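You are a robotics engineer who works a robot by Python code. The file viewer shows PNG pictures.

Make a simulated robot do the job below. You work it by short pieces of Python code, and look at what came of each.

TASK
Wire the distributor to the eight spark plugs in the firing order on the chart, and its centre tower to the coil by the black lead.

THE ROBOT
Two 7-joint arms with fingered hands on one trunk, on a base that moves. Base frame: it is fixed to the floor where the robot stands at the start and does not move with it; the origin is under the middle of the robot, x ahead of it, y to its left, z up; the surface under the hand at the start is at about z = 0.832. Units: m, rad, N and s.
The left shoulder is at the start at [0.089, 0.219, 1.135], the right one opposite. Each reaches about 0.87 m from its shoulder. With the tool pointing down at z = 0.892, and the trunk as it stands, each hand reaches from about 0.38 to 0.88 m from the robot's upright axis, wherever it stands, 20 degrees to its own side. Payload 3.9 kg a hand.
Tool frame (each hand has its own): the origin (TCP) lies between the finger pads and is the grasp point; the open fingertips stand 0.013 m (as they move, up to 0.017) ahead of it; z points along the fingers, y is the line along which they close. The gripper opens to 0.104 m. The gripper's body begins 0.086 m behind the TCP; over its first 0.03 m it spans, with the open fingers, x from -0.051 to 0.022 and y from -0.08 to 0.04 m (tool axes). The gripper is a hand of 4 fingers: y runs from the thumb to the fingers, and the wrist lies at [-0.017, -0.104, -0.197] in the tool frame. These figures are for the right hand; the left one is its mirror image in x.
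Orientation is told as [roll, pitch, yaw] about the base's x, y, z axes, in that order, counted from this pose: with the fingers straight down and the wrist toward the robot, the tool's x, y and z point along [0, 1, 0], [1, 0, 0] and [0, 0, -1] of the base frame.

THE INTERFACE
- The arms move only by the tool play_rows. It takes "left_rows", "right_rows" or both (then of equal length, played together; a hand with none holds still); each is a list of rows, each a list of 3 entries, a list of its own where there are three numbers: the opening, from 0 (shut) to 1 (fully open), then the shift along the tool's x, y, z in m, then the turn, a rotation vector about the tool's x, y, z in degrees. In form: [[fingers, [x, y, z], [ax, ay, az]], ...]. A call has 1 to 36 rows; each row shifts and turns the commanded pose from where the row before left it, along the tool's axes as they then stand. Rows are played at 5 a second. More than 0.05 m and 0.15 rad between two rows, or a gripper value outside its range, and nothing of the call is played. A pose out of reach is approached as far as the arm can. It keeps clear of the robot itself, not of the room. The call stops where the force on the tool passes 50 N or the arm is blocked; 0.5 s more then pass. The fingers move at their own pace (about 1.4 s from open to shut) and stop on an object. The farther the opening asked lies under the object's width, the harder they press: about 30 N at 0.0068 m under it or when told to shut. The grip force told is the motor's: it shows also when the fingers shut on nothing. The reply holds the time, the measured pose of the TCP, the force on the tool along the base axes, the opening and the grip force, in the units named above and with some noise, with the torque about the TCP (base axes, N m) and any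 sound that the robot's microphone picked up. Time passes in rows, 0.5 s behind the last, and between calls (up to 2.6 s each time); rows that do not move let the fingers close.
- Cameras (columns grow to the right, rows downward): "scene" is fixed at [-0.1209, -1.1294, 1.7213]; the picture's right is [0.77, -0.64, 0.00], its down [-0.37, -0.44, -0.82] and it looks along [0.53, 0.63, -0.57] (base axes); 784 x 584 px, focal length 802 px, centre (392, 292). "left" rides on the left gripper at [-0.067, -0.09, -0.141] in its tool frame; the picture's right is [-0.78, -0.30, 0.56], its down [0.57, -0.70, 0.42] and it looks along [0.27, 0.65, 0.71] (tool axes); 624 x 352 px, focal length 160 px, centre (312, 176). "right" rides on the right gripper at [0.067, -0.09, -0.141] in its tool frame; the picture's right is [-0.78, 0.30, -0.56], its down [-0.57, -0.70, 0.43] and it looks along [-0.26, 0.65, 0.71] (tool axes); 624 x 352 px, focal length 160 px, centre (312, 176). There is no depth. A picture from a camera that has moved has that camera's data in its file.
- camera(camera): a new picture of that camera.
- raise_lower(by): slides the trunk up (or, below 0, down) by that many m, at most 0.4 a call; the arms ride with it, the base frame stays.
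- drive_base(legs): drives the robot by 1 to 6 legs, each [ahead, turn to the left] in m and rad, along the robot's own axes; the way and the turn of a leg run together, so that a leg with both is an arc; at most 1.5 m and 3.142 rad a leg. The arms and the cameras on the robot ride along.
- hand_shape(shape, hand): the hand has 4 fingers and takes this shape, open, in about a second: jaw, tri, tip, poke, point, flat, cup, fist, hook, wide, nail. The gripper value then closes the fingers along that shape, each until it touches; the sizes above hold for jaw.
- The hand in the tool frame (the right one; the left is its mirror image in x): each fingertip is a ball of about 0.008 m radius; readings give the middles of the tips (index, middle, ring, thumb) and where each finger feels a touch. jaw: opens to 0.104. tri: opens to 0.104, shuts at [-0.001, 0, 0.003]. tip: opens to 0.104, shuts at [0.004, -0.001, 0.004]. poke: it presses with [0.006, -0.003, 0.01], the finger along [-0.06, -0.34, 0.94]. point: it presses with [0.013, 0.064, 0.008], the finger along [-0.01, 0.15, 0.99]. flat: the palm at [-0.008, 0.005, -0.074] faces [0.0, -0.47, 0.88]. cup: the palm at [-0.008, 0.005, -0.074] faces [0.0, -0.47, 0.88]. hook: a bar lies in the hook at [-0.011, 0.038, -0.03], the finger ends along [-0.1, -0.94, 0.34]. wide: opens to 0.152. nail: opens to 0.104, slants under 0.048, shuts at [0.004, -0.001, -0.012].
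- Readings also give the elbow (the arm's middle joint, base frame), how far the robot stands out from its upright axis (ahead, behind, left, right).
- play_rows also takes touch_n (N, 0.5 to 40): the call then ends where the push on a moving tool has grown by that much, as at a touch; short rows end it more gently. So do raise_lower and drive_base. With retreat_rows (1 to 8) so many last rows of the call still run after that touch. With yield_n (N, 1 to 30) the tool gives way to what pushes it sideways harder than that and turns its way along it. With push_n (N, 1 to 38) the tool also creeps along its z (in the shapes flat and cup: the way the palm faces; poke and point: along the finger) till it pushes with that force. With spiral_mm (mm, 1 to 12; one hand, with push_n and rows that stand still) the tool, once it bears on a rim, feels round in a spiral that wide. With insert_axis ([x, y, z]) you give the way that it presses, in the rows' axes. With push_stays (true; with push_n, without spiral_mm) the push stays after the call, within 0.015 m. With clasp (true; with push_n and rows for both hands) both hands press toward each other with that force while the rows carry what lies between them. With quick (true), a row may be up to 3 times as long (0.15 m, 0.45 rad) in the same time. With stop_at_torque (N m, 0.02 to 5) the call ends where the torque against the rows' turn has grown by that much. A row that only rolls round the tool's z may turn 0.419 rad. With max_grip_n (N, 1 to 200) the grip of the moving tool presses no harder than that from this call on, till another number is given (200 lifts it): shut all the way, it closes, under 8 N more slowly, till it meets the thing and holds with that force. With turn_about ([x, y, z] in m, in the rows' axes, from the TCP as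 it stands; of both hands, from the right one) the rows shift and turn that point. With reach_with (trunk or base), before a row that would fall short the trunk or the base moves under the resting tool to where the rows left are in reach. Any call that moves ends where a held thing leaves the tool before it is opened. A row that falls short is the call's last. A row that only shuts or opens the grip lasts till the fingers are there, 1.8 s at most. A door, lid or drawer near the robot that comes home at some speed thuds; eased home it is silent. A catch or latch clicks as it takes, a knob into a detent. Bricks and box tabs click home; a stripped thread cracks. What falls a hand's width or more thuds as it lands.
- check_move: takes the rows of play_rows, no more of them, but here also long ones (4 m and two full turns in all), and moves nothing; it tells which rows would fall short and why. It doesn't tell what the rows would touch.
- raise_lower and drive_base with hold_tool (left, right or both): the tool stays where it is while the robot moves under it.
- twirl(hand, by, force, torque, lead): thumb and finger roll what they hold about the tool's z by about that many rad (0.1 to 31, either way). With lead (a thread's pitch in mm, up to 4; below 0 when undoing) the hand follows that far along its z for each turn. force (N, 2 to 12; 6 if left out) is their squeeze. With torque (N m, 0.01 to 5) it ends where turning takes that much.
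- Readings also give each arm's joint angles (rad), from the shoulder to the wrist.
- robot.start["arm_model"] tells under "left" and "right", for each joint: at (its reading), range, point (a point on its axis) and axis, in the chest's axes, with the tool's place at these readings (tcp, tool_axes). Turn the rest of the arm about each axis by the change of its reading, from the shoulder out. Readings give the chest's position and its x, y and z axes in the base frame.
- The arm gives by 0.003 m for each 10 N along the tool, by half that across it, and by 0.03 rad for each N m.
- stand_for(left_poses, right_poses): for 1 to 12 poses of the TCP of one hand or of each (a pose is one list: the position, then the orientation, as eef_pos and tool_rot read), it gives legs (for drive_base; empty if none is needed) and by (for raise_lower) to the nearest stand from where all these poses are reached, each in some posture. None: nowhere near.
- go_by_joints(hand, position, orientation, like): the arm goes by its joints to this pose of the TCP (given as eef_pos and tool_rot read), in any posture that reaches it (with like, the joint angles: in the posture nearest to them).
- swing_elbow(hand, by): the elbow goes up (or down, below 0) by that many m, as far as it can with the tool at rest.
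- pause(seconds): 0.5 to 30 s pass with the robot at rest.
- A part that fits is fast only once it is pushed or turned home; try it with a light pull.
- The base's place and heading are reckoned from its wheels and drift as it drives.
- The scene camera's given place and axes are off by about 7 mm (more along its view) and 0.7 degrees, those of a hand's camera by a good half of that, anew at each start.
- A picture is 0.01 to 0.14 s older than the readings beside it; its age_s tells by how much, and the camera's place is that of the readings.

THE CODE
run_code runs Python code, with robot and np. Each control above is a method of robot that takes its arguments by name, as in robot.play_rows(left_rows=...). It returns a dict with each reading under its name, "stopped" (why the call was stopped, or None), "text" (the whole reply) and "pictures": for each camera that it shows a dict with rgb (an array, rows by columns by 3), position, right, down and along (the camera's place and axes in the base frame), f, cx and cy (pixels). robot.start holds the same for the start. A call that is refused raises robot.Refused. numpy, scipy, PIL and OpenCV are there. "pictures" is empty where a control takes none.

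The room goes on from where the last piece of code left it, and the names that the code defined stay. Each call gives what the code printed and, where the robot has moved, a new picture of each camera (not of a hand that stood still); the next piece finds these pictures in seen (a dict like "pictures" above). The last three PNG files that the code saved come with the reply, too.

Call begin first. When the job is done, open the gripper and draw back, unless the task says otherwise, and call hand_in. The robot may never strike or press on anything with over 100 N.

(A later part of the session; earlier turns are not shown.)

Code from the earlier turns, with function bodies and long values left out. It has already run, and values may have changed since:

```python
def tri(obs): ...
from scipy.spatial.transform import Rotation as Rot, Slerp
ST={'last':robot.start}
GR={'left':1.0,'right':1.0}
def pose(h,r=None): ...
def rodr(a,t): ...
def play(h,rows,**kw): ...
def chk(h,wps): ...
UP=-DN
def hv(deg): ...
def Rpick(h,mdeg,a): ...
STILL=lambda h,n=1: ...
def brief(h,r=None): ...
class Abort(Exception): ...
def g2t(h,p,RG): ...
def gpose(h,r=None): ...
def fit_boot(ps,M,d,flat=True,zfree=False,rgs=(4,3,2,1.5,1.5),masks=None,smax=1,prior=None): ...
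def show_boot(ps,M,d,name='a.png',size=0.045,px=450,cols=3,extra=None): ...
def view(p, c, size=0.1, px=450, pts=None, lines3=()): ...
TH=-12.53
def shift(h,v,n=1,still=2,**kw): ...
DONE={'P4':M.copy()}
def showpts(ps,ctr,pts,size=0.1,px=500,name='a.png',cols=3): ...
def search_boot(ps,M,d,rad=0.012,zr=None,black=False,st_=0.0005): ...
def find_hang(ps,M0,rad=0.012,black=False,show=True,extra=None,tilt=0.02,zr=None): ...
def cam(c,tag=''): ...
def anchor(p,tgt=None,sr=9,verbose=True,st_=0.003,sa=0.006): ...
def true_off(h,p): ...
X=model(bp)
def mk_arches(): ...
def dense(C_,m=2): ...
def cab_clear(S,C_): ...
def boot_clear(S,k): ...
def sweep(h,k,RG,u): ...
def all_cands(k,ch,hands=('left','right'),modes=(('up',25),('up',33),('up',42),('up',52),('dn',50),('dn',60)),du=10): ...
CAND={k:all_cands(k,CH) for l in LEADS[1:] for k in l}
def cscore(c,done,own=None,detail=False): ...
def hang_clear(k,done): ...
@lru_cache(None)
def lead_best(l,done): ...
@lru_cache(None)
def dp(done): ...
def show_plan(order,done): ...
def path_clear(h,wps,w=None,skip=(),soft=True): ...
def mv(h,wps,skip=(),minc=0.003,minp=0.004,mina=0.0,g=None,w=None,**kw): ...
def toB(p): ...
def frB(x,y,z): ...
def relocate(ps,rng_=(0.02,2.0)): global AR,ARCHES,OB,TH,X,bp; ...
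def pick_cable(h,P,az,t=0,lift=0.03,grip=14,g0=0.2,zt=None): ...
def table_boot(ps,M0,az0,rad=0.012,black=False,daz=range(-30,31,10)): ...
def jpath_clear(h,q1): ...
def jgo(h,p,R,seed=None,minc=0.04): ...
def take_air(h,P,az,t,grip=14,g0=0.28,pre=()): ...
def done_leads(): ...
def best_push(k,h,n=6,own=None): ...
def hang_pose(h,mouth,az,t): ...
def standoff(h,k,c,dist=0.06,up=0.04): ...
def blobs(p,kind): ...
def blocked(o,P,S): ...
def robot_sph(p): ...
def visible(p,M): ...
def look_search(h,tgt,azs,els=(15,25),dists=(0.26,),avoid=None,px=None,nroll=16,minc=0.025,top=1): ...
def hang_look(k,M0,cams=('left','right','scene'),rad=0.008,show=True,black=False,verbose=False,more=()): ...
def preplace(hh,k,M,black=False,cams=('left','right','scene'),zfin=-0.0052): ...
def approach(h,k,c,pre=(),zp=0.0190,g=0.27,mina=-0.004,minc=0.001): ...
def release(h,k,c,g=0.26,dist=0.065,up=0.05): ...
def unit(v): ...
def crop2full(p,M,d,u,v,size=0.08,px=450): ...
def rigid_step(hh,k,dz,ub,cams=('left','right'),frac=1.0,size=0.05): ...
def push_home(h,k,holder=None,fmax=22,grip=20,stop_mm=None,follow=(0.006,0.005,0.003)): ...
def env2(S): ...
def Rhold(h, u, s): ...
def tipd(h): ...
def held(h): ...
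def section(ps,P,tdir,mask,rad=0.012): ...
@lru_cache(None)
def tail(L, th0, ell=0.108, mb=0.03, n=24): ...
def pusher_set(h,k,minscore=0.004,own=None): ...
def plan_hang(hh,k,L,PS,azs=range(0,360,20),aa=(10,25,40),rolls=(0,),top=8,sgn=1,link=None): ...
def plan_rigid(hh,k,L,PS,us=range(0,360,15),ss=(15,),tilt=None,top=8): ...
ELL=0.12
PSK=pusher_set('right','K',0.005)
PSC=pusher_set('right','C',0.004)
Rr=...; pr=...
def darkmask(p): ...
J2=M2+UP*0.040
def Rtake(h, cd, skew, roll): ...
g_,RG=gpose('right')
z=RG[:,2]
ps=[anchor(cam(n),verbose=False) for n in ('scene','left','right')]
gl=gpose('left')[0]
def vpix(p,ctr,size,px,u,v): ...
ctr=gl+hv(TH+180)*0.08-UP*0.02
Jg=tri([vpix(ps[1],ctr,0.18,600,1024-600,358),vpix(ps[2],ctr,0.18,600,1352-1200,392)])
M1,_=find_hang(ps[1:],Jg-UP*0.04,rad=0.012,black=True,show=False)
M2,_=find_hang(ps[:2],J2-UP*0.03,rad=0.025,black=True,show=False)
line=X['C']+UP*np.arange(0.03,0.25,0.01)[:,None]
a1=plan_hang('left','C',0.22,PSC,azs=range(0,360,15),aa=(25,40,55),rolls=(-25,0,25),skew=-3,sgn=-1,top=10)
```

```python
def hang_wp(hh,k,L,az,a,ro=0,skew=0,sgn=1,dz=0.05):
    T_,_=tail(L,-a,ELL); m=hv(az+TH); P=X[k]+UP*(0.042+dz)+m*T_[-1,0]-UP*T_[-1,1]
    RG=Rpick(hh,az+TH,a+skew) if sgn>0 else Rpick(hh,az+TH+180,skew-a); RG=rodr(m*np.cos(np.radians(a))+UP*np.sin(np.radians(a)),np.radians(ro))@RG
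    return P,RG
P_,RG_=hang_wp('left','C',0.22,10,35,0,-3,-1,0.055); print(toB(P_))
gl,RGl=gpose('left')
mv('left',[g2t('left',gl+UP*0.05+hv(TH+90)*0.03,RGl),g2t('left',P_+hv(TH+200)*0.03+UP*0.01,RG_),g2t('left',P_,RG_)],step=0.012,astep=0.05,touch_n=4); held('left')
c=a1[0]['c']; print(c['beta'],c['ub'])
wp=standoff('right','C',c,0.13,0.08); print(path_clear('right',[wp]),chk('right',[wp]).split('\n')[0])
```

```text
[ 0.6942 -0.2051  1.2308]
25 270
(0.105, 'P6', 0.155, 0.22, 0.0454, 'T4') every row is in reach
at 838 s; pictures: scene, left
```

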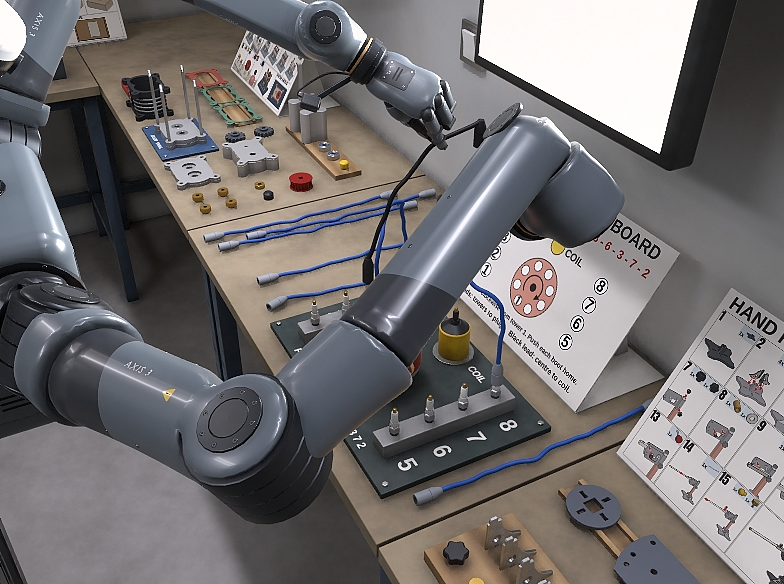

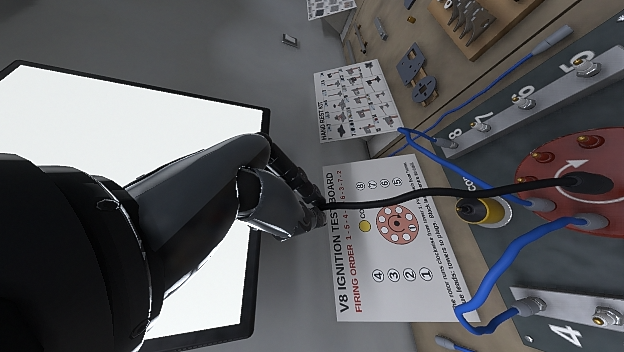

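```python
mv('right',[wp],step=0.025)
pr,Rr=look_search('right',X['C']+UP*0.015,(270,285,300,315),els=(15,25),avoid=line)
print(toB(pr),path_clear('right',[(pr,Rr)]))
mv('right',[(pr,Rr)],step=0.025,minc=0.012,mina=0.01)
M,ps=hang_look('C',X['C']+UP*0.055,rad=0.025,black=True,verbose=True)
```

```text
[(270, 25, np.float64(0.0), 0.51), (300, 25, np.float64(0.0), 0.19)]
[ 0.4793 -0.3416  0.975 ] (0.0317, 'P5', 0.1397, 0.24, 0.0521, 'T4')
left anchor mm [ 0.4 -0.6  0.8] deg [-0.08 -0.04 -0.06] n 8 rms 0.17
right anchor mm [-0.2  1.   0.7] deg [ 0.21 -0.06 -0.05] n 11 rms 0.26
scene anchor mm [ 0.4  0.1 -0.1] deg [-0.07  0.14  0.06] n 7 rms 0.22
using ['left', 'right', 'scene'] hang [ 0.5226 -0.3197  1.0192] [-0.002  -0.0112  0.9999] [1.15, 1.12, 1.0] [1.17, 1.14, 1.05]
  rel mm [-7.9 23.6 76.5]
at 846 s; pictures: scene, right, a.png
```

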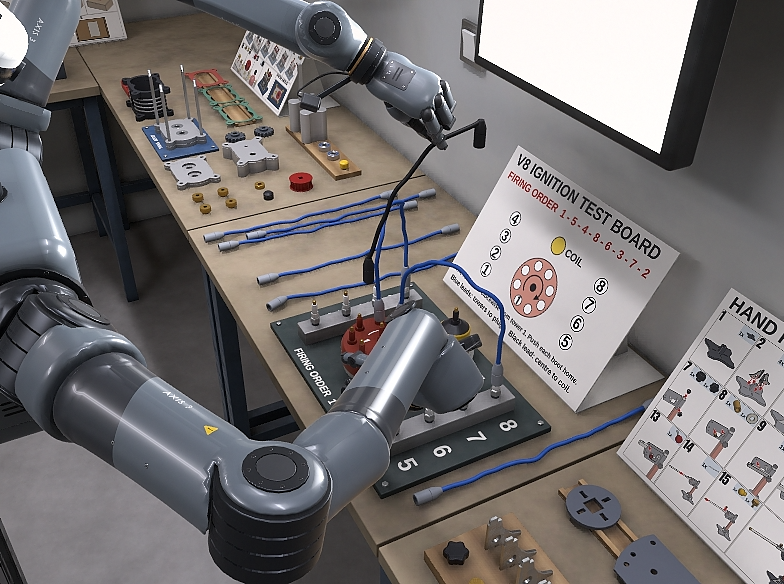

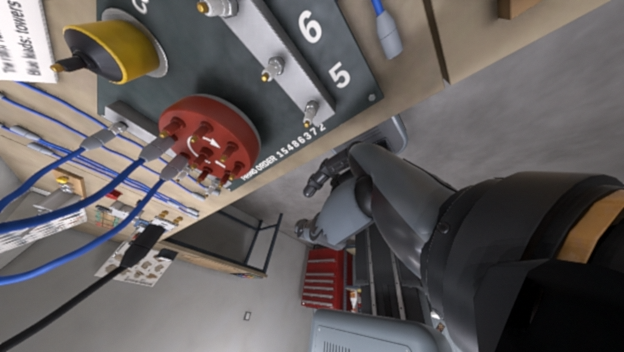

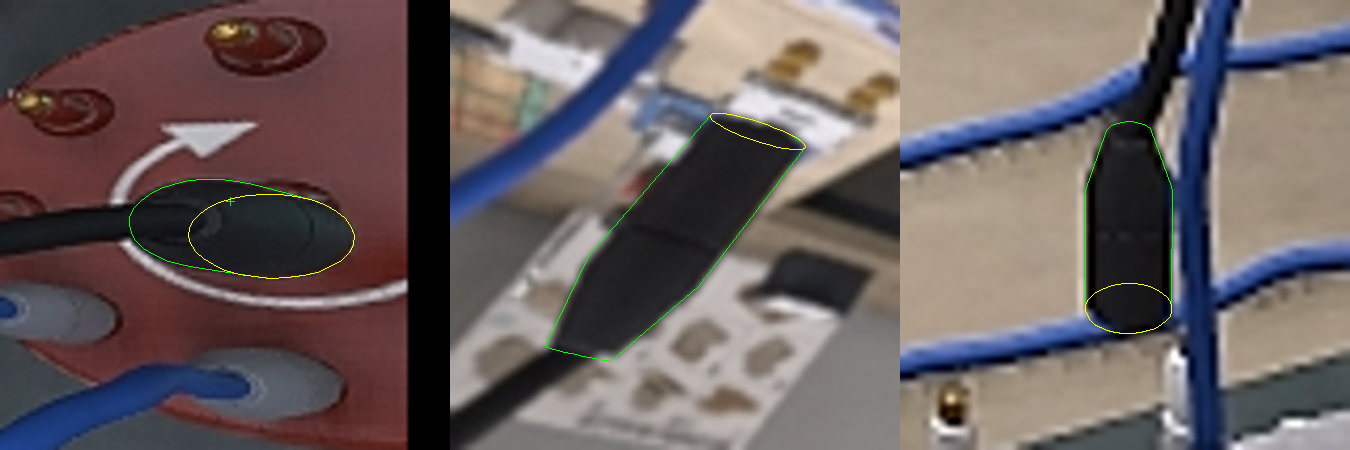

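```python
dv=X['C']+UP*0.06-M; shift('left',dv,8,1); shift('left',-UP*0.035,10,6); held('left')
M,ps=hang_look('C',X['C']+UP*0.025,rad=0.008,black=True,show=False)
M=preplace('left','C',M,black=True)
```

```text
using ['left', 'right', 'scene'] hang [ 0.5312 -0.3422  0.9679] [ 0.0102 -0.0117  0.9999] [1.16, 0.99, 1.08] [1.16, 0.99, 1.08]
  rel mm [ 0.7  1.1 25.3]
using ['left', 'right', 'scene'] hang [ 0.5301 -0.3432  0.9519] [ 0.0081 -0.0184  0.9998] [1.17, 0.9, 0.92] [1.18, 0.9, 0.94]
  rel mm [-0.4  0.2  9.2]
using ['left', 'right', 'scene'] hang [ 0.5283 -0.3432  0.9398] [-0.0768 -0.0089  0.997 ] [1.03, 0.86, 0.76] [1.04, 0.87, 0.78]
  rel mm [-2.2  0.2 -2.9]
at 857 s; pictures: scene, left, a.png
```

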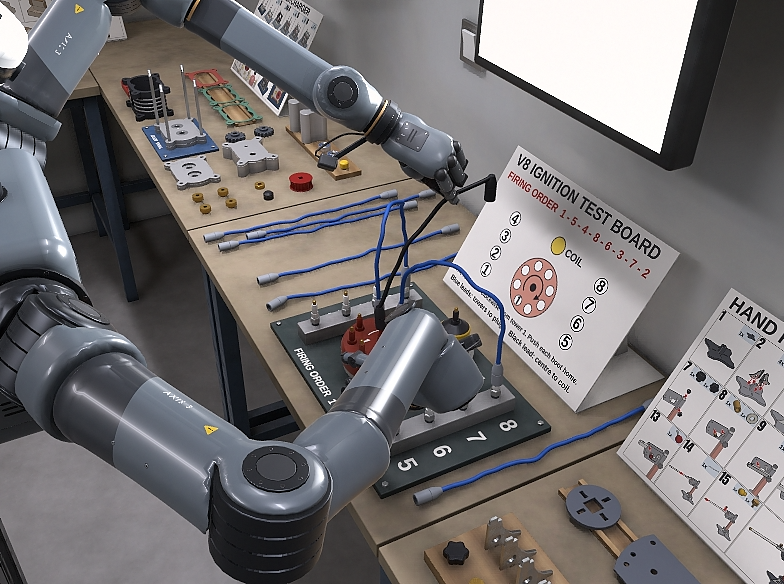

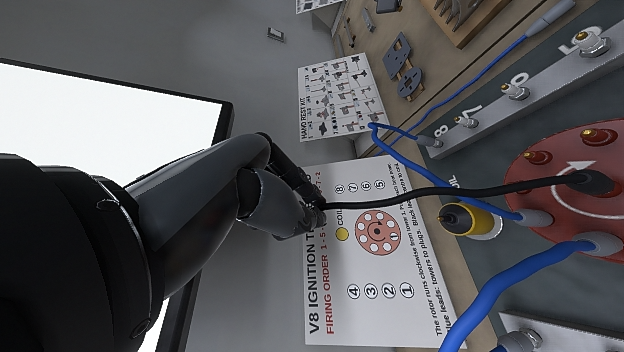

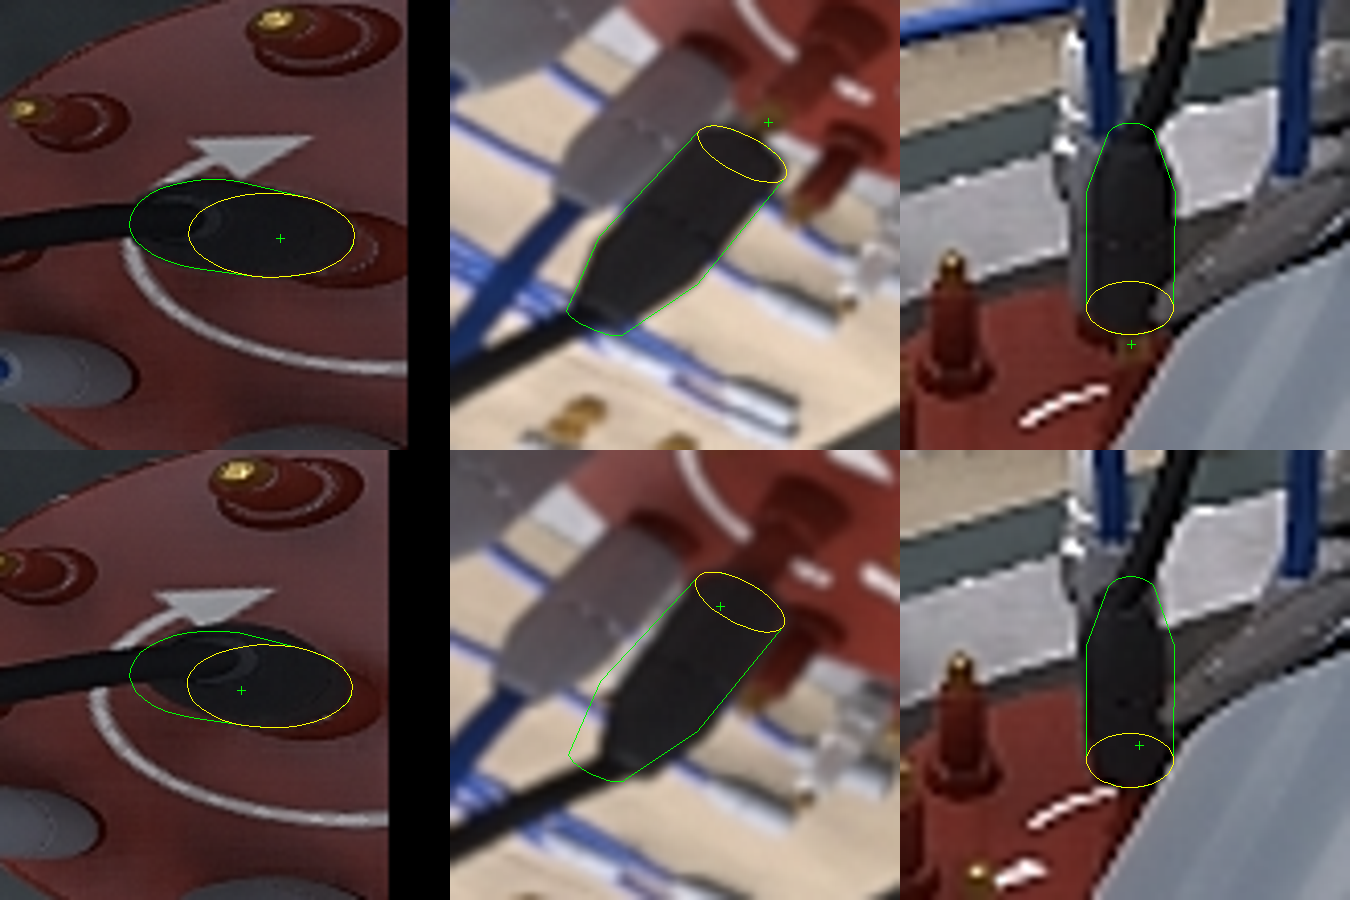

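```python
def seat_look(k,M0,black=False,cams=('left','right','scene'),show=True,d0=UP):
    ps=[anchor(cam(n),X[k],verbose=False) for n in cams]; use=[p for p in ps if visible(p,M0)]
    best=None
    for tx in (-0.16,-0.08,0,0.08,0.16):
        for ty in (-0.16,-0.08,0,0.08,0.16):
            d=unit(np.array([tx,ty,1.])); M,s1,_=search_boot(use,M0,d,0.003,None,black,0.0005)
            if best is None or sum(s1)>best[0]: best=(sum(s1),M,d,s1)
    _,Ms,ds_,s1=best; good=[p for p,s in zip(use,s1) if s>0.55]; M,d=Ms,ds_
    if len(good)>=2: M,d=fit_boot(good,Ms,ds_,flat=False,rgs=(1.5,1.2,1.2),prior=lambda MM,dd:np.r_[(dd-ds_)[:2]/0.06*2,(MM-Ms)/0.001*2])
    print('mouth rel',((M-X[k])*1000).round(1),'top rel',((M+d*0.042-X[k])*1000).round(1),s1,[p['cam'] for p in use])
    if show: show_boot(ps,M,d,extra=[X[k]])
    return M,d,ps
M,d,ps=seat_look('C',X['C']-UP*0.004,True,show=False)
top=M+d*0.042-X['C']; shift('left',[-top[0]*0.9,-top[1]*0.9,0],4,6)
M,d,ps=seat_look('C',X['C']-UP*0.004,True)
```

```text
mouth rel [-2.   0.2 -3.2] top rel [-5.7 -0.4 38.6] [1.16, 0.89, 0.77] ['left', 'right', 'scene']
mouth rel [-2.   0.6 -2.7] top rel [-1.3  0.4 39.2] [1.17, 0.81, 0.81] ['left', 'right', 'scene']
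at 859 s; pictures: scene, left, a.png
```

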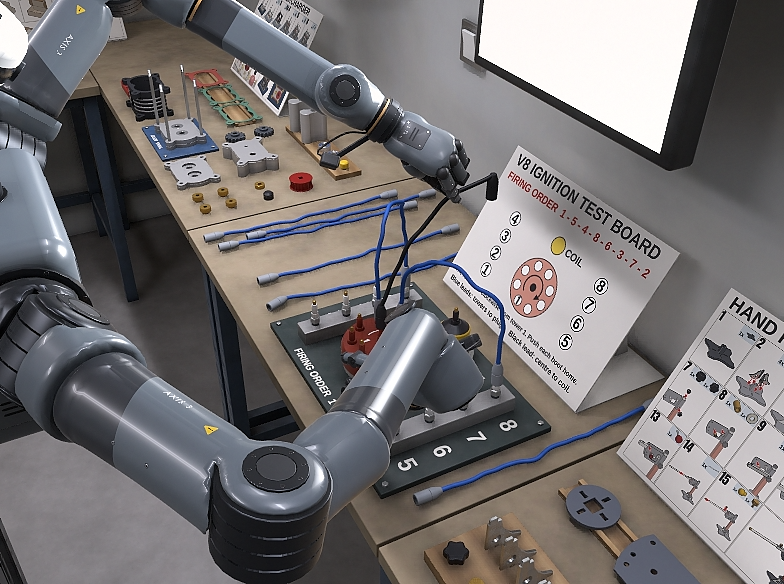

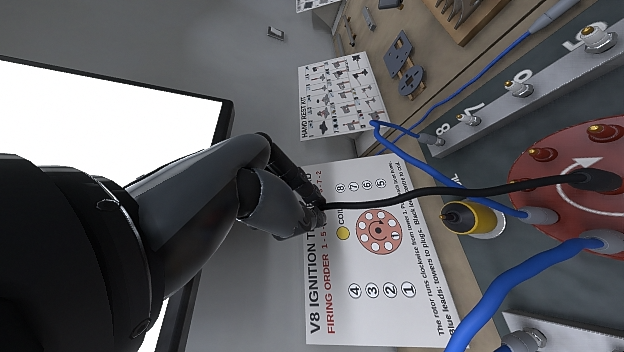

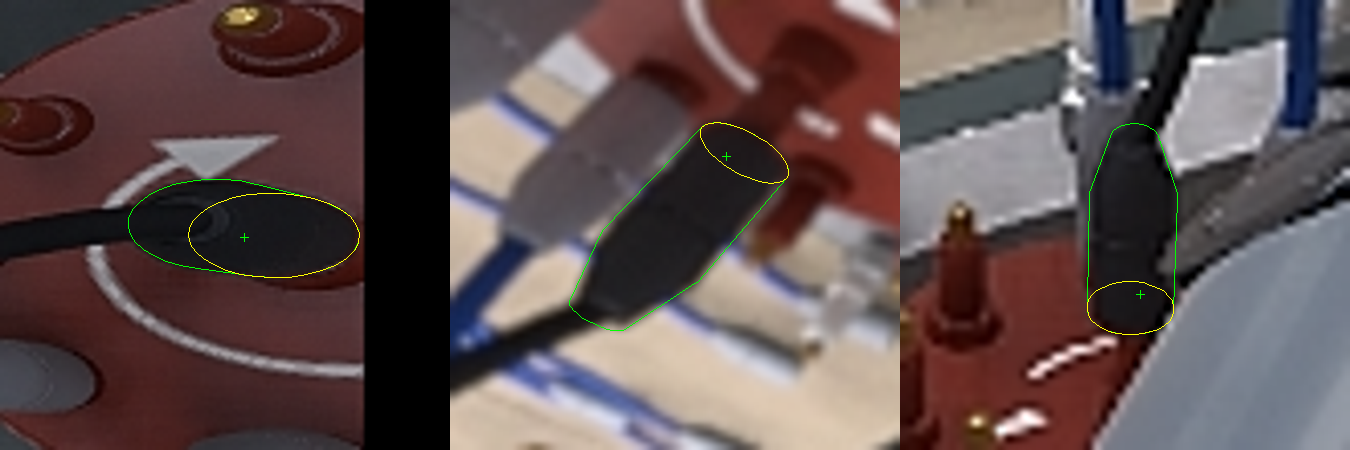

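```python
shift('left',UP*0.006,3,7)
M,ps=hang_look('C',X['C']+UP*0.001,rad=0.005,black=True,show=False)
dv=X['C']-M; shift('left',[dv[0]+0.0005,dv[1],0],2,6); shift('left',[0,0,-(M[2]-X['C'][2])-0.0055],5,5)
M,d,ps=seat_look('C',X['C']-UP*0.005,True)
```

```text
using ['left', 'right', 'scene'] hang [ 0.5329 -0.343   0.9429] [ 0.0333 -0.0199  0.9992] [1.16, 0.93, 0.9] [1.16, 0.94, 0.92]
  rel mm [2.4 0.4 0.2]
mouth rel [ 0.4  0.5 -5.8] top rel [ 2.  -0.2 36.1] [1.17, 0.82, 0.8] ['left', 'right', 'scene']
at 867 s; pictures: scene, a.png
```

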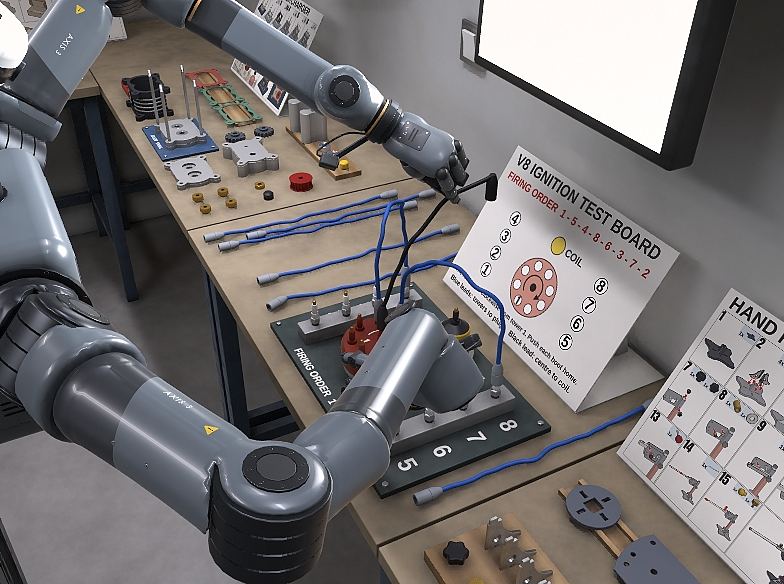

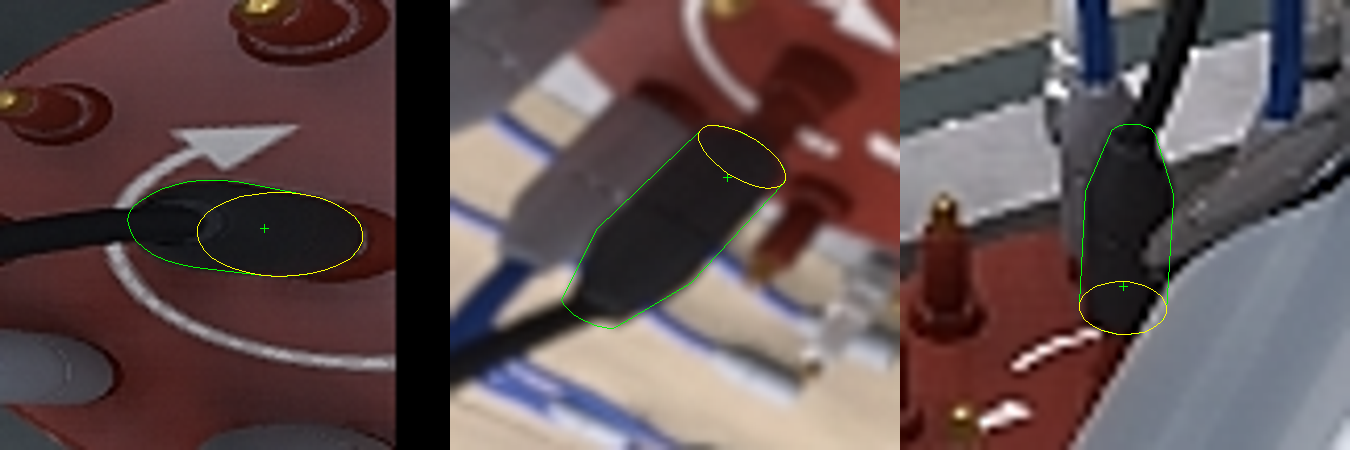

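```python
k='C'; c=[c for c in CAND['C'] if c['h']=='right' and c['mode']=='up' and c['beta']==25 and c['ub']==260][0]
ps=approach('right',k,c,pre=[standoff('right','C',c,0.12,0.08)])
```

```text
right anchor mm [-0.1  1.7  0.5] deg [-0.09 -0.08 -0.11] n 7 rms 0.21
pinch rel [ 1.   0.1 21.1] [ 1.   1.7 21.6] None
at 883 s; pictures: scene, right, a.png
```

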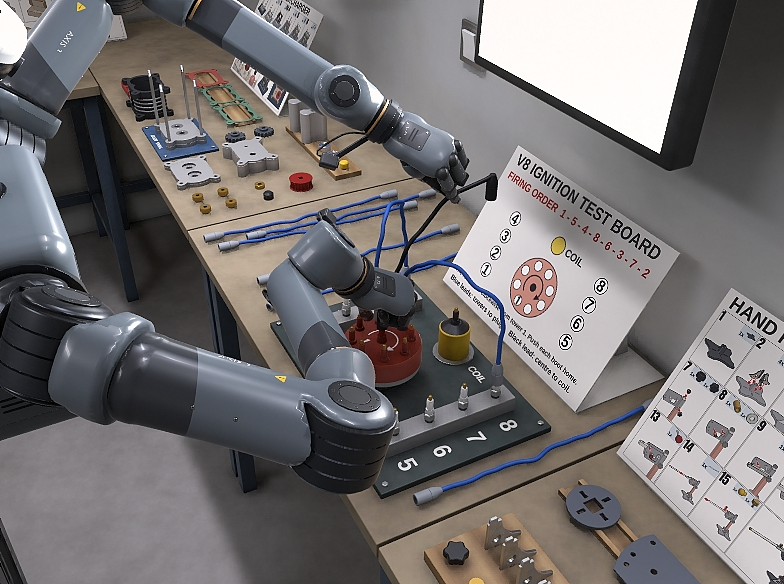

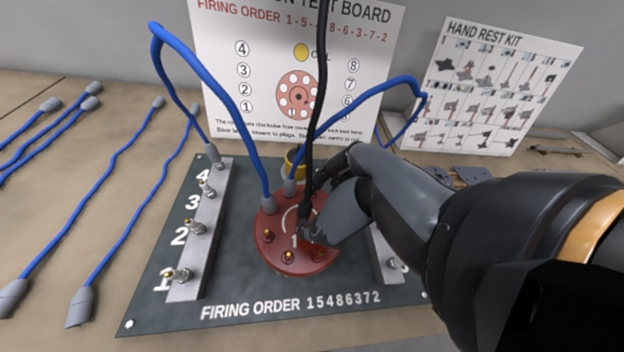

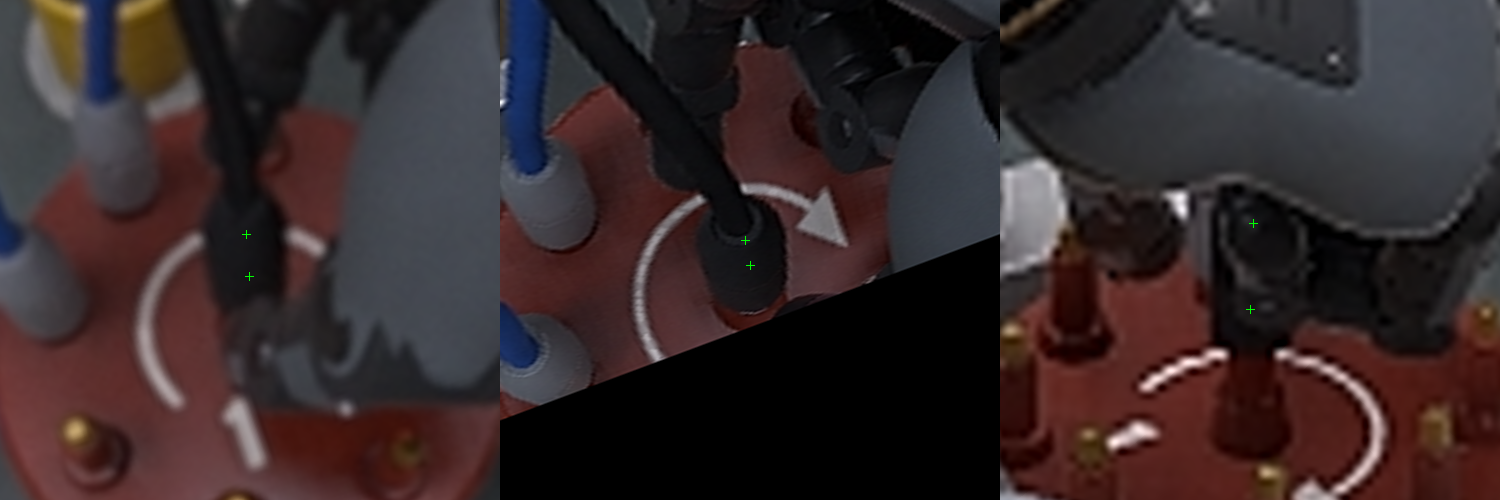

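```python
def trim(h,k,ps,zp=0.019):
    e=X[k]+UP*zp-(gpose(h)[0]+true_off(h,ps[0])*0.7)
    if np.linalg.norm(e)>0.001: shift(h,e,2,3)
    print('trim',(e*1000).round(1))
trim('right',k,ps)
sn=push_home('right',k,'left'); held('left')
```

```text
trim [-1.  -1.2 -2.4]
closed 0.0146 [[0.0072, 0.0084, 0.0034], None, None, [-0.0006, -0.0071, 0.0027]] [-0.09, 0.26, 0.2]
1.3mm/2N, 2.7mm/5N, 6.4mm/4N, 6.7mm/5N, 6.2mm/6N, 6.7mm/8N, 8.7mm/11N, 9.3mm/12N, 10.0mm/13N, 10.3mm/13N, 12.4mm/13N, 13.8mm/12N, 15.2mm/13N, 16.8mm/13N, 17.3mm/13N, 25.8mm/9N
F [-0.38 -4.4   8.58] w 0.0107 touch None
snap False unloaded [ 3.6 -2.3 -0.5]
at 909 s; pictures: scene, right, left
```

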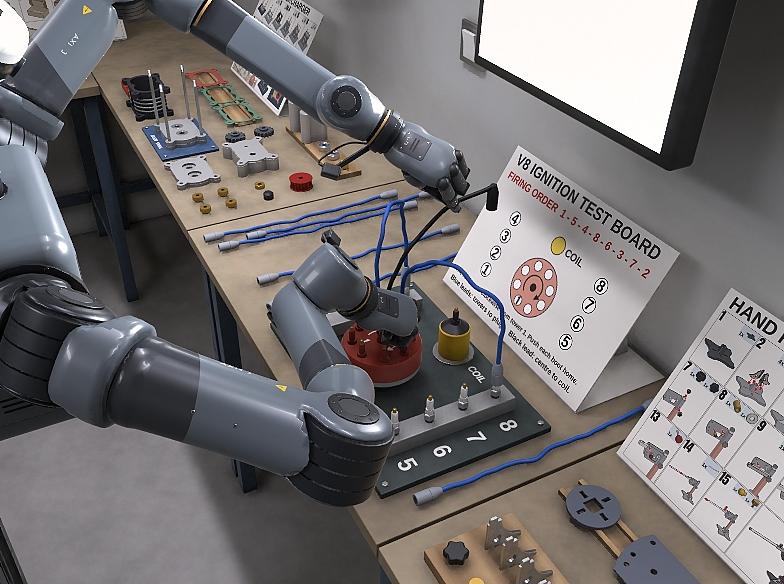

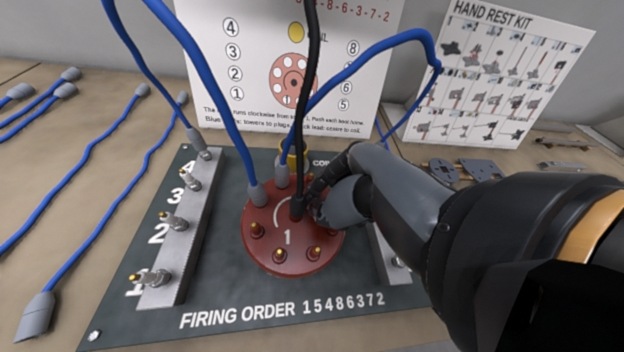

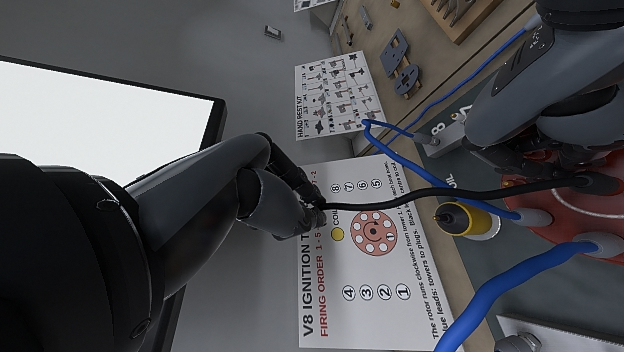

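```python
brief('right'); print(((gpose('right')[0]-X[k])*1000).round(1),ST['last']['right_fingertips'],ST['last'].get('right_touch'))
u=c['ub']+TH
r=shift('right',UP*0.03+hv(u)*0.008,8,2,touch_n=6); brief('right')
GR['right']=0.27
mv('right',[standoff('right',k,c,0.07,0.05)],skip=(k,),step=0.008,g=0.27,minc=-0.002)
M,d,ps=seat_look('C',X['C']-UP*0.014,True)
```

```text
right p=[0.5267, -0.3579, 0.9329] rpy=[ 24.3   5.7 -35.5] F=[3.6, -2.3, -0.5] w=0.0024 gf=19.9 q=[1.01, 0.91, -1.34, 2.09, 0.5, -1.24, 2.14] STOP:stopped in row 3 (right hand): the held thing left the tool; the commanded pose is now the measured one 
[ -1.6  -9.9 -11.2] [[0.0071, 0.0083, 0.0033], [-0.01, -0.0028, -0.049], [-0.0297, -0.0068, -0.0566], [-0.0013, 0.0034, -0.0015]] None
right p=[0.5228, -0.3631, 0.9623] rpy=[ 24.3   5.7 -35.2] F=[-0.13, -0.2, -0.25] w=0.0 gf=20.5 q=[1.03, 0.96, -1.29, 2.15, 0.57, -1.28, 2.11] 
mouth rel [ -0.    0.1 -15.3] top rel [-1.1  1.4 26.7] [1.14, 0.84] ['left', 'right']
at 915 s; pictures: scene, right, a.png
```

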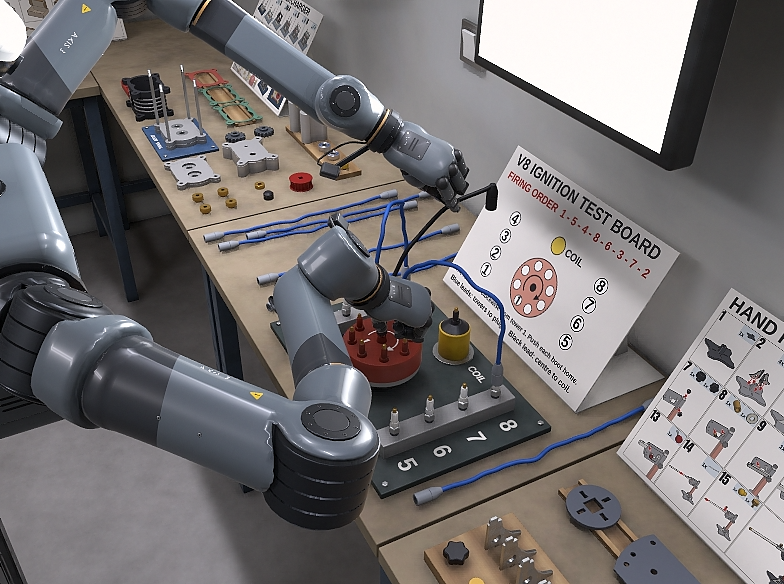

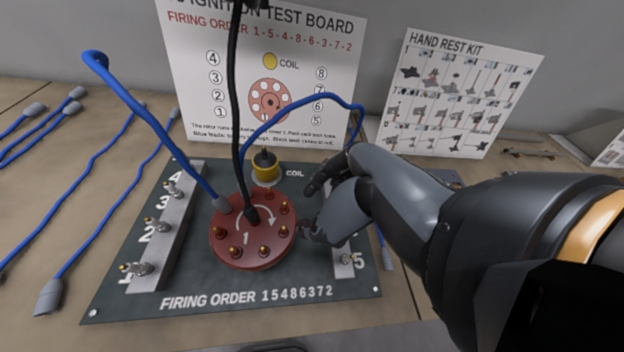

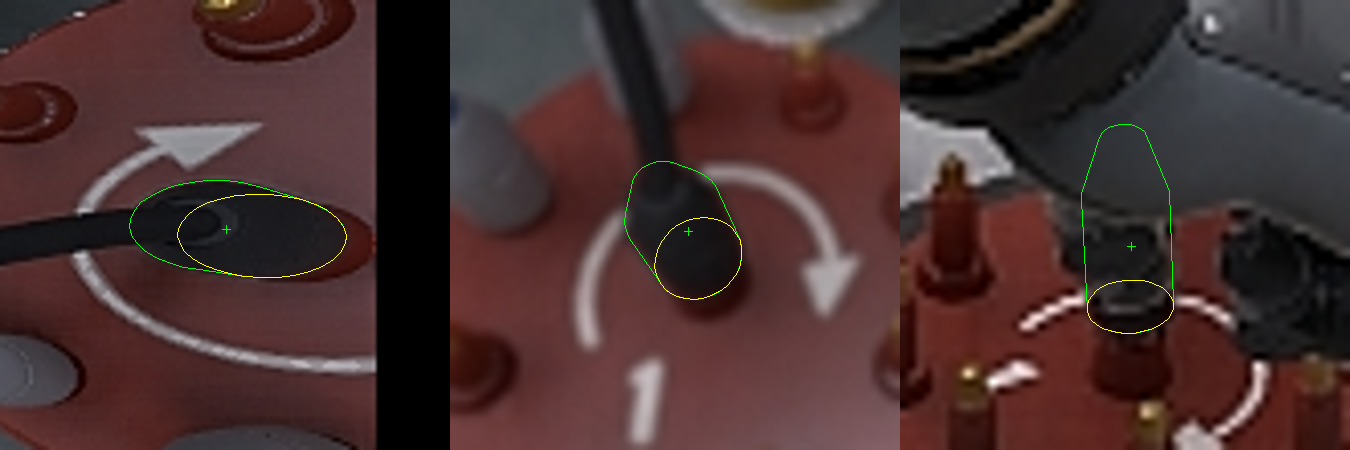

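```python
def trim(h,k,ps,c,zp=0.021,deep=0.001):
    e=X[k]+UP*zp-hv(c['ub']+TH)*deep-(gpose(h)[0]+true_off(h,ps[0])*0.5)
    if np.linalg.norm(e)>0.0008: shift(h,e,2,3)
    print('trim',(e*1000).round(1))
def push_home(h,k,holder=None,fmax=22,grip=24,stop_mm=None,follow=(0.006,0.005,0.003),maxtr=0.022):
    GR[h]=0.0
    r=play(h,STILL(h,4),max_grip_n=grip); w0=r[h+'_grip_width']; print('closed',w0,r.get(h+'_touch'),r.get(h+'_mean force'))
    if not 0.008<w0<0.018: raise Abort('grip width')
    g0=gpose(h)[0]; z0=g0[2]; snap=False; F=np.array(r.get(h+'_mean force',[0,0,0])); log=[]; after=0; fl=list(follow)
    for i in range(28):
        if holder and fl and i in (0,2,5): shift(holder,[0,0,-fl.pop(0)],2,0)
        dz=0.003 if i<3 and F[2]<7 else 0.0015
        lat=np.clip(F[:2]*0.0003*(np.abs(F[:2])>0.6),-0.0007,0.0007)
        r=shift(h,[lat[0],lat[1],-dz],2,3); F=np.array(r.get(h+'_mean force',r[h+'_force'])); gp=gpose(h)[0]; tr=z0-gp[2]
        log.append(f"{tr*1000:.1f}mm/{F[2]:.0f}N({F[0]:.0f},{F[1]:.0f})w{r[h+'_grip_width']*1000:.1f}{' '+str(r['heard']) if r.get('heard') else ''}{' '+r['stopped'] if r['stopped'] else ''}")
        if snap: after+=1
        if 'snap' in str(r.get('heard','')): snap=True
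        if stop_mm and (tr*1000>stop_mm or F[2]>7): break
        if snap and after>=2 and (F[2]>16.5 or after>=5): break
        if r['stopped'] or F[2]>fmax or tr>maxtr or r[h+'_grip_width']<w0-0.002 or np.linalg.norm((gp-g0)[:2])>0.005: break
    print(', '.join(log)); print('F',F,'drift',((gp-g0)*1000).round(1),'touch',r.get(h+'_touch'))
    for _ in range(3):
        if F[2]<2.5: break
        r=shift(h,[0,0,min(0.009,F[2]*0.0005)],3,3); F=np.array(r.get(h+'_mean force',r[h+'_force']))
    print('snap',snap,'unloaded',F)
    return snap
ps=approach('right',k,c,zp=0.0125); trim('right',k,ps,c,0.0125,0.001)
sn=push_home('right',k,None,maxtr=0.012)
```

```text
right anchor mm [-0.5  0.7 -0.8] deg [-0.07  0.01  0.02] n 6 rms 0.21
pinch rel [ 1.   1.3 13.6] [ 0.5  2.  12.8] None
trim [-0.4 -0.7 -0.7]
closed 0.0114 [[0.006, 0.0081, 0.003], None, None, [0.0007, -0.0093, 0.0032]] [-0.83, 0.66, 0.18]
0.5mm/5N(-1,1)w11.9, -0.1mm/10N(-1,-0)w12.6, 0.1mm/11N(-1,-0)w12.6, 0.5mm/11N(-1,0)w12.7, 1.2mm/12N(-0,-0)w13.2 snap, 3.6mm/13N(-0,-1)w13.2, 3.9mm/14N(1,0)w13.5, 4.1mm/16N(-1,0)w13.3, 3.6mm/18N(-0,-0)w13.3
F [-0.38 -0.41 17.65] drift [-1.4 -1.7 -3.6] touch [[0.0067, 0.0075, 0.0031], None, None, [0.0019, -0.0096, 0.0032]]
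snap True unloaded [1.84 0.03 2.33]
at 937 s; pictures: scene, right, a.png
```

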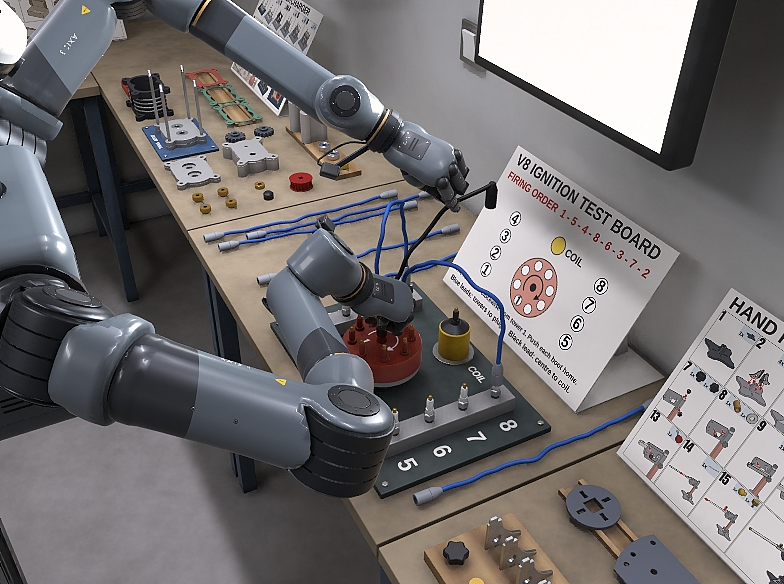

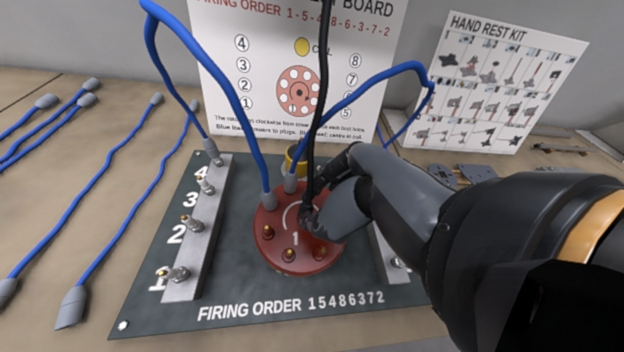

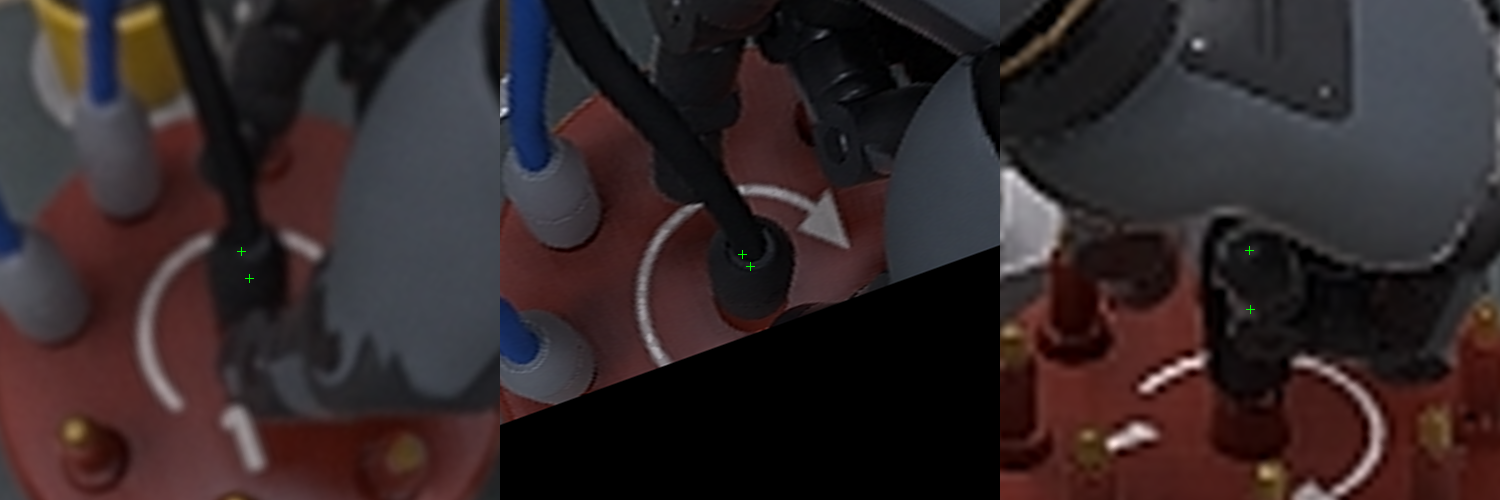

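```python
release('right',k,c,dist=0.075); DONE['C']=None
M,d,ps=seat_look('C',X['C']-UP*0.019,True); DONE['C']=M
PSK=pusher_set('right','K',0.005)
a2=plan_hang('left','K',0.068,PSK,azs=range(195,260,10),aa=(50,60,70),rolls=(-20,-10,0,10,20),skew=-12,sgn=1,link=('C',0.17),top=14)
```

```text
mouth rel [  0.1   0.3 -18.7] top rel [-0.9  0.1 23.3] [1.11, 0.91] ['left', 'right']
13.4 az255 a70 ro-20 mg0.71 env77 ar31 tail-ar80 | push 52,240 mg0.56 ar9 env21 pair30 tail16 q[1.2, 0.3, -0.5, 0.8, 1.6, -1.3, 0.4]
13.4 az245 a70 ro-10 mg0.74 env78 ar24 tail-ar77 | push 52,240 mg0.56 ar9 env21 pair27 tail16 q[1.1, 0.4, -0.5, 0.9, 1.6, -1.3, 0.4]
13.2 az255 a60 ro-20 mg0.76 env79 ar41 tail-ar81 | push 52,230 mg0.48 ar18 env21 pair24 tail17 q[1.2, 0.4, -0.7, 0.9, 1.6, -1.2, 0.5]
13.1 az215 a70 ro10 mg0.48 env79 ar31 tail-ar70 | push 52,240 mg0.56 ar9 env21 pair24 tail15 q[1.3, 0.3, -0.4, 0.5, 1.7, -1.4, -0.0]
13.1 az205 a70 ro20 mg0.52 env79 ar26 tail-ar68 | push 52,240 mg0.56 ar9 env21 pair24 tail15 q[1.2, 0.3, -0.4, 0.6, 1.8, -1.4, -0.1]
12.9 az225 a70 ro0 mg0.32 env79 ar37 tail-ar72 | push 52,240 mg0.56 ar9 env21 pair25 tail15 q[1.4, 0.2, -0.3, 0.4, 1.6, -1.4, -0.0]
12.6 az245 a60 ro-20 mg0.33 env71 ar51 tail-ar77 | push 52,230 mg0.48 ar18 env21 pair23 tail16 q[1.4, 0.2, -0.6, 0.4, 1.6, -1.4, 0.1]
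12.4 az245 a60 ro-10 mg0.82 env80 ar31 tail-ar77 | push 52,230 mg0.48 ar18 env21 pair22 tail16 q[1.1, 0.4, -0.7, 1.0, 1.6, -1.2, 0.5]
12.0 az235 a70 ro0 mg0.76 env79 ar18 tail-ar74 | push 52,240 mg0.56 ar9 env21 pair25 tail16 q[1.1, 0.4, -0.5, 1.0, 1.6, -1.2, 0.4]
12.0 az255 a60 ro-10 mg0.92 env80 ar18 tail-ar81 | push 52,240 mg0.56 ar9 env21 pair22 tail16 q[1.1, 0.5, -0.7, 1.2, 1.4, -1.1, 0.8]
11.5 az235 a60 ro-10 mg0.67 env80 ar45 tail-ar73 | push 52,220 mg0.40 ar5 env18 pair22 tail16 q[1.3, 0.3, -0.6, 0.7, 1.6, -1.3, 0.2]
11.5 az235 a60 ro0 mg0.86 env81 ar20 tail-ar73 | push 52,220 mg0.40 ar5 env18 pair21 tail16 q[1.1, 0.5, -0.6, 1.1, 1.5, -1.1, 0.5]
9.9 az225 a60 ro0 mg0.70 env80 ar34 tail-ar69 | push 52,220 mg0.40 ar5 env18 pair18 tail16 q[1.2, 0.4, -0.6, 0.9, 1.6, -1.3, 0.2]
9.1 az255 a50 ro-10 mg0.96 env82 ar33 tail-ar84 | push 52,220 mg0.40 ar5 env18 pair16 tail17 q[1.2, 0.6, -0.9, 1.3, 1.4, -1.0, 0.9]
at 944 s; pictures: scene, right, a.png
```

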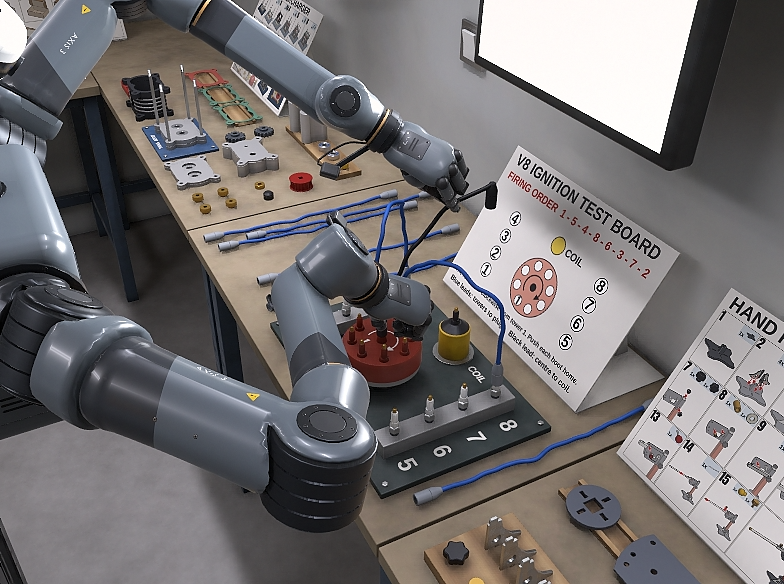

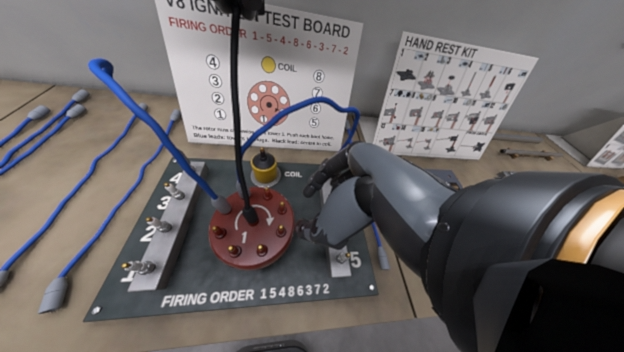

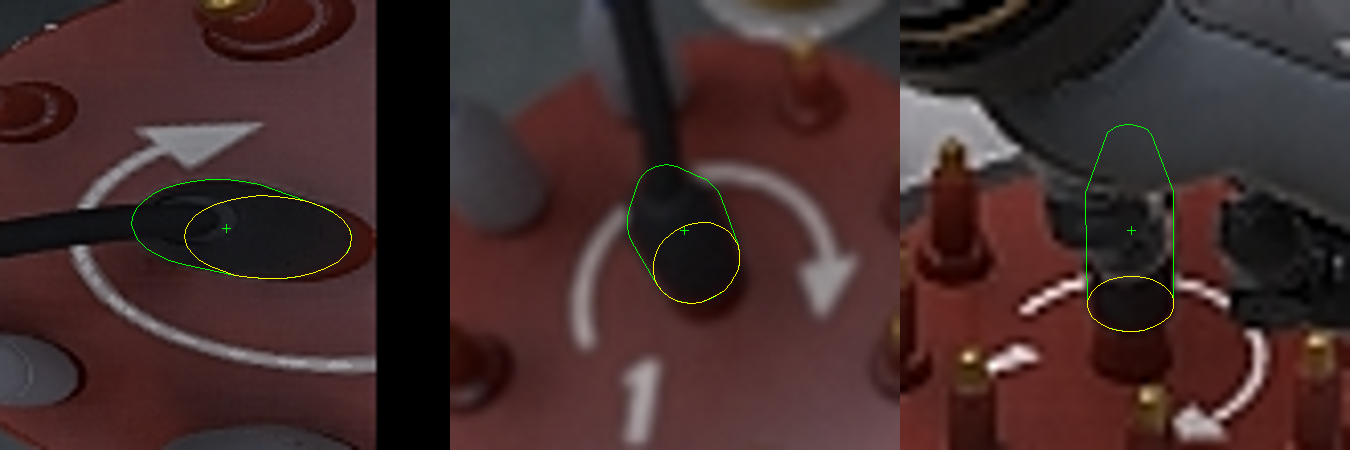

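```python
k='K'; c=[c for c in CAND['K'] if c['h']=='right' and c['mode']=='up' and c['beta']==52 and c['ub']==230][0]
wp=standoff('right',k,c,0.17,0.04); mid=(pose('right')[0]+hv(TH+250)*0.03+UP*0.02,pose('right')[1])
print(toB(wp[0]),path_clear('right',[mid,wp])); mv('right',[mid,wp],step=0.02)
P_,RG_=hang_wp('left','K',0.068,232,60,-8,-12,1,0.035); print(toB(P_)); gl,RGl=gpose('left'); print(toB(gl))
rv=Rot.from_matrix(RGl.T@RG_).as_rotvec(); print(np.degrees(np.linalg.norm(rv)))
wps=[g2t('left',gl-UP*0.012,RGl),g2t('left',(gl+P_)/2+UP*0.01,RGl@Rot.from_rotvec(rv*0.55).as_matrix()),g2t('left',P_,RG_)]
print(path_clear('left',wps))
mv('left',wps,step=0.01,astep=0.06,touch_n=4,mina=0.004); held('left'); brief('left')
ps=[anchor(cam(n),X[k],verbose=False) for n in ('left','right','scene')]
showpts(ps,X[k]+UP*0.07,[X[k],X[k]+UP*0.035,gpose('left')[0]],0.11,600)
```

```text
[ 0.6208 -0.3571  0.9652] (0.0449, 'P6', 0.0737, 0.12, 0.0587, 'T4')
[ 0.7136 -0.2486  1.0629]
[ 0.7096 -0.2275  1.1332]
92.61232374524425
(0.0541, 'light', 0.1435, 0.11, 0.0345, 'T4')
left p=[0.6472, -0.3898, 1.0638] rpy=[-46.7  13.7 -48. ] F=[0.23, 0.16, -0.53] w=0.0 gf=14.5 q=[1.66, 0.45, -2.25, 0.58, 0.25, 1.15, 2.74]
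at 954 s; pictures: scene, right, left, a.png
```

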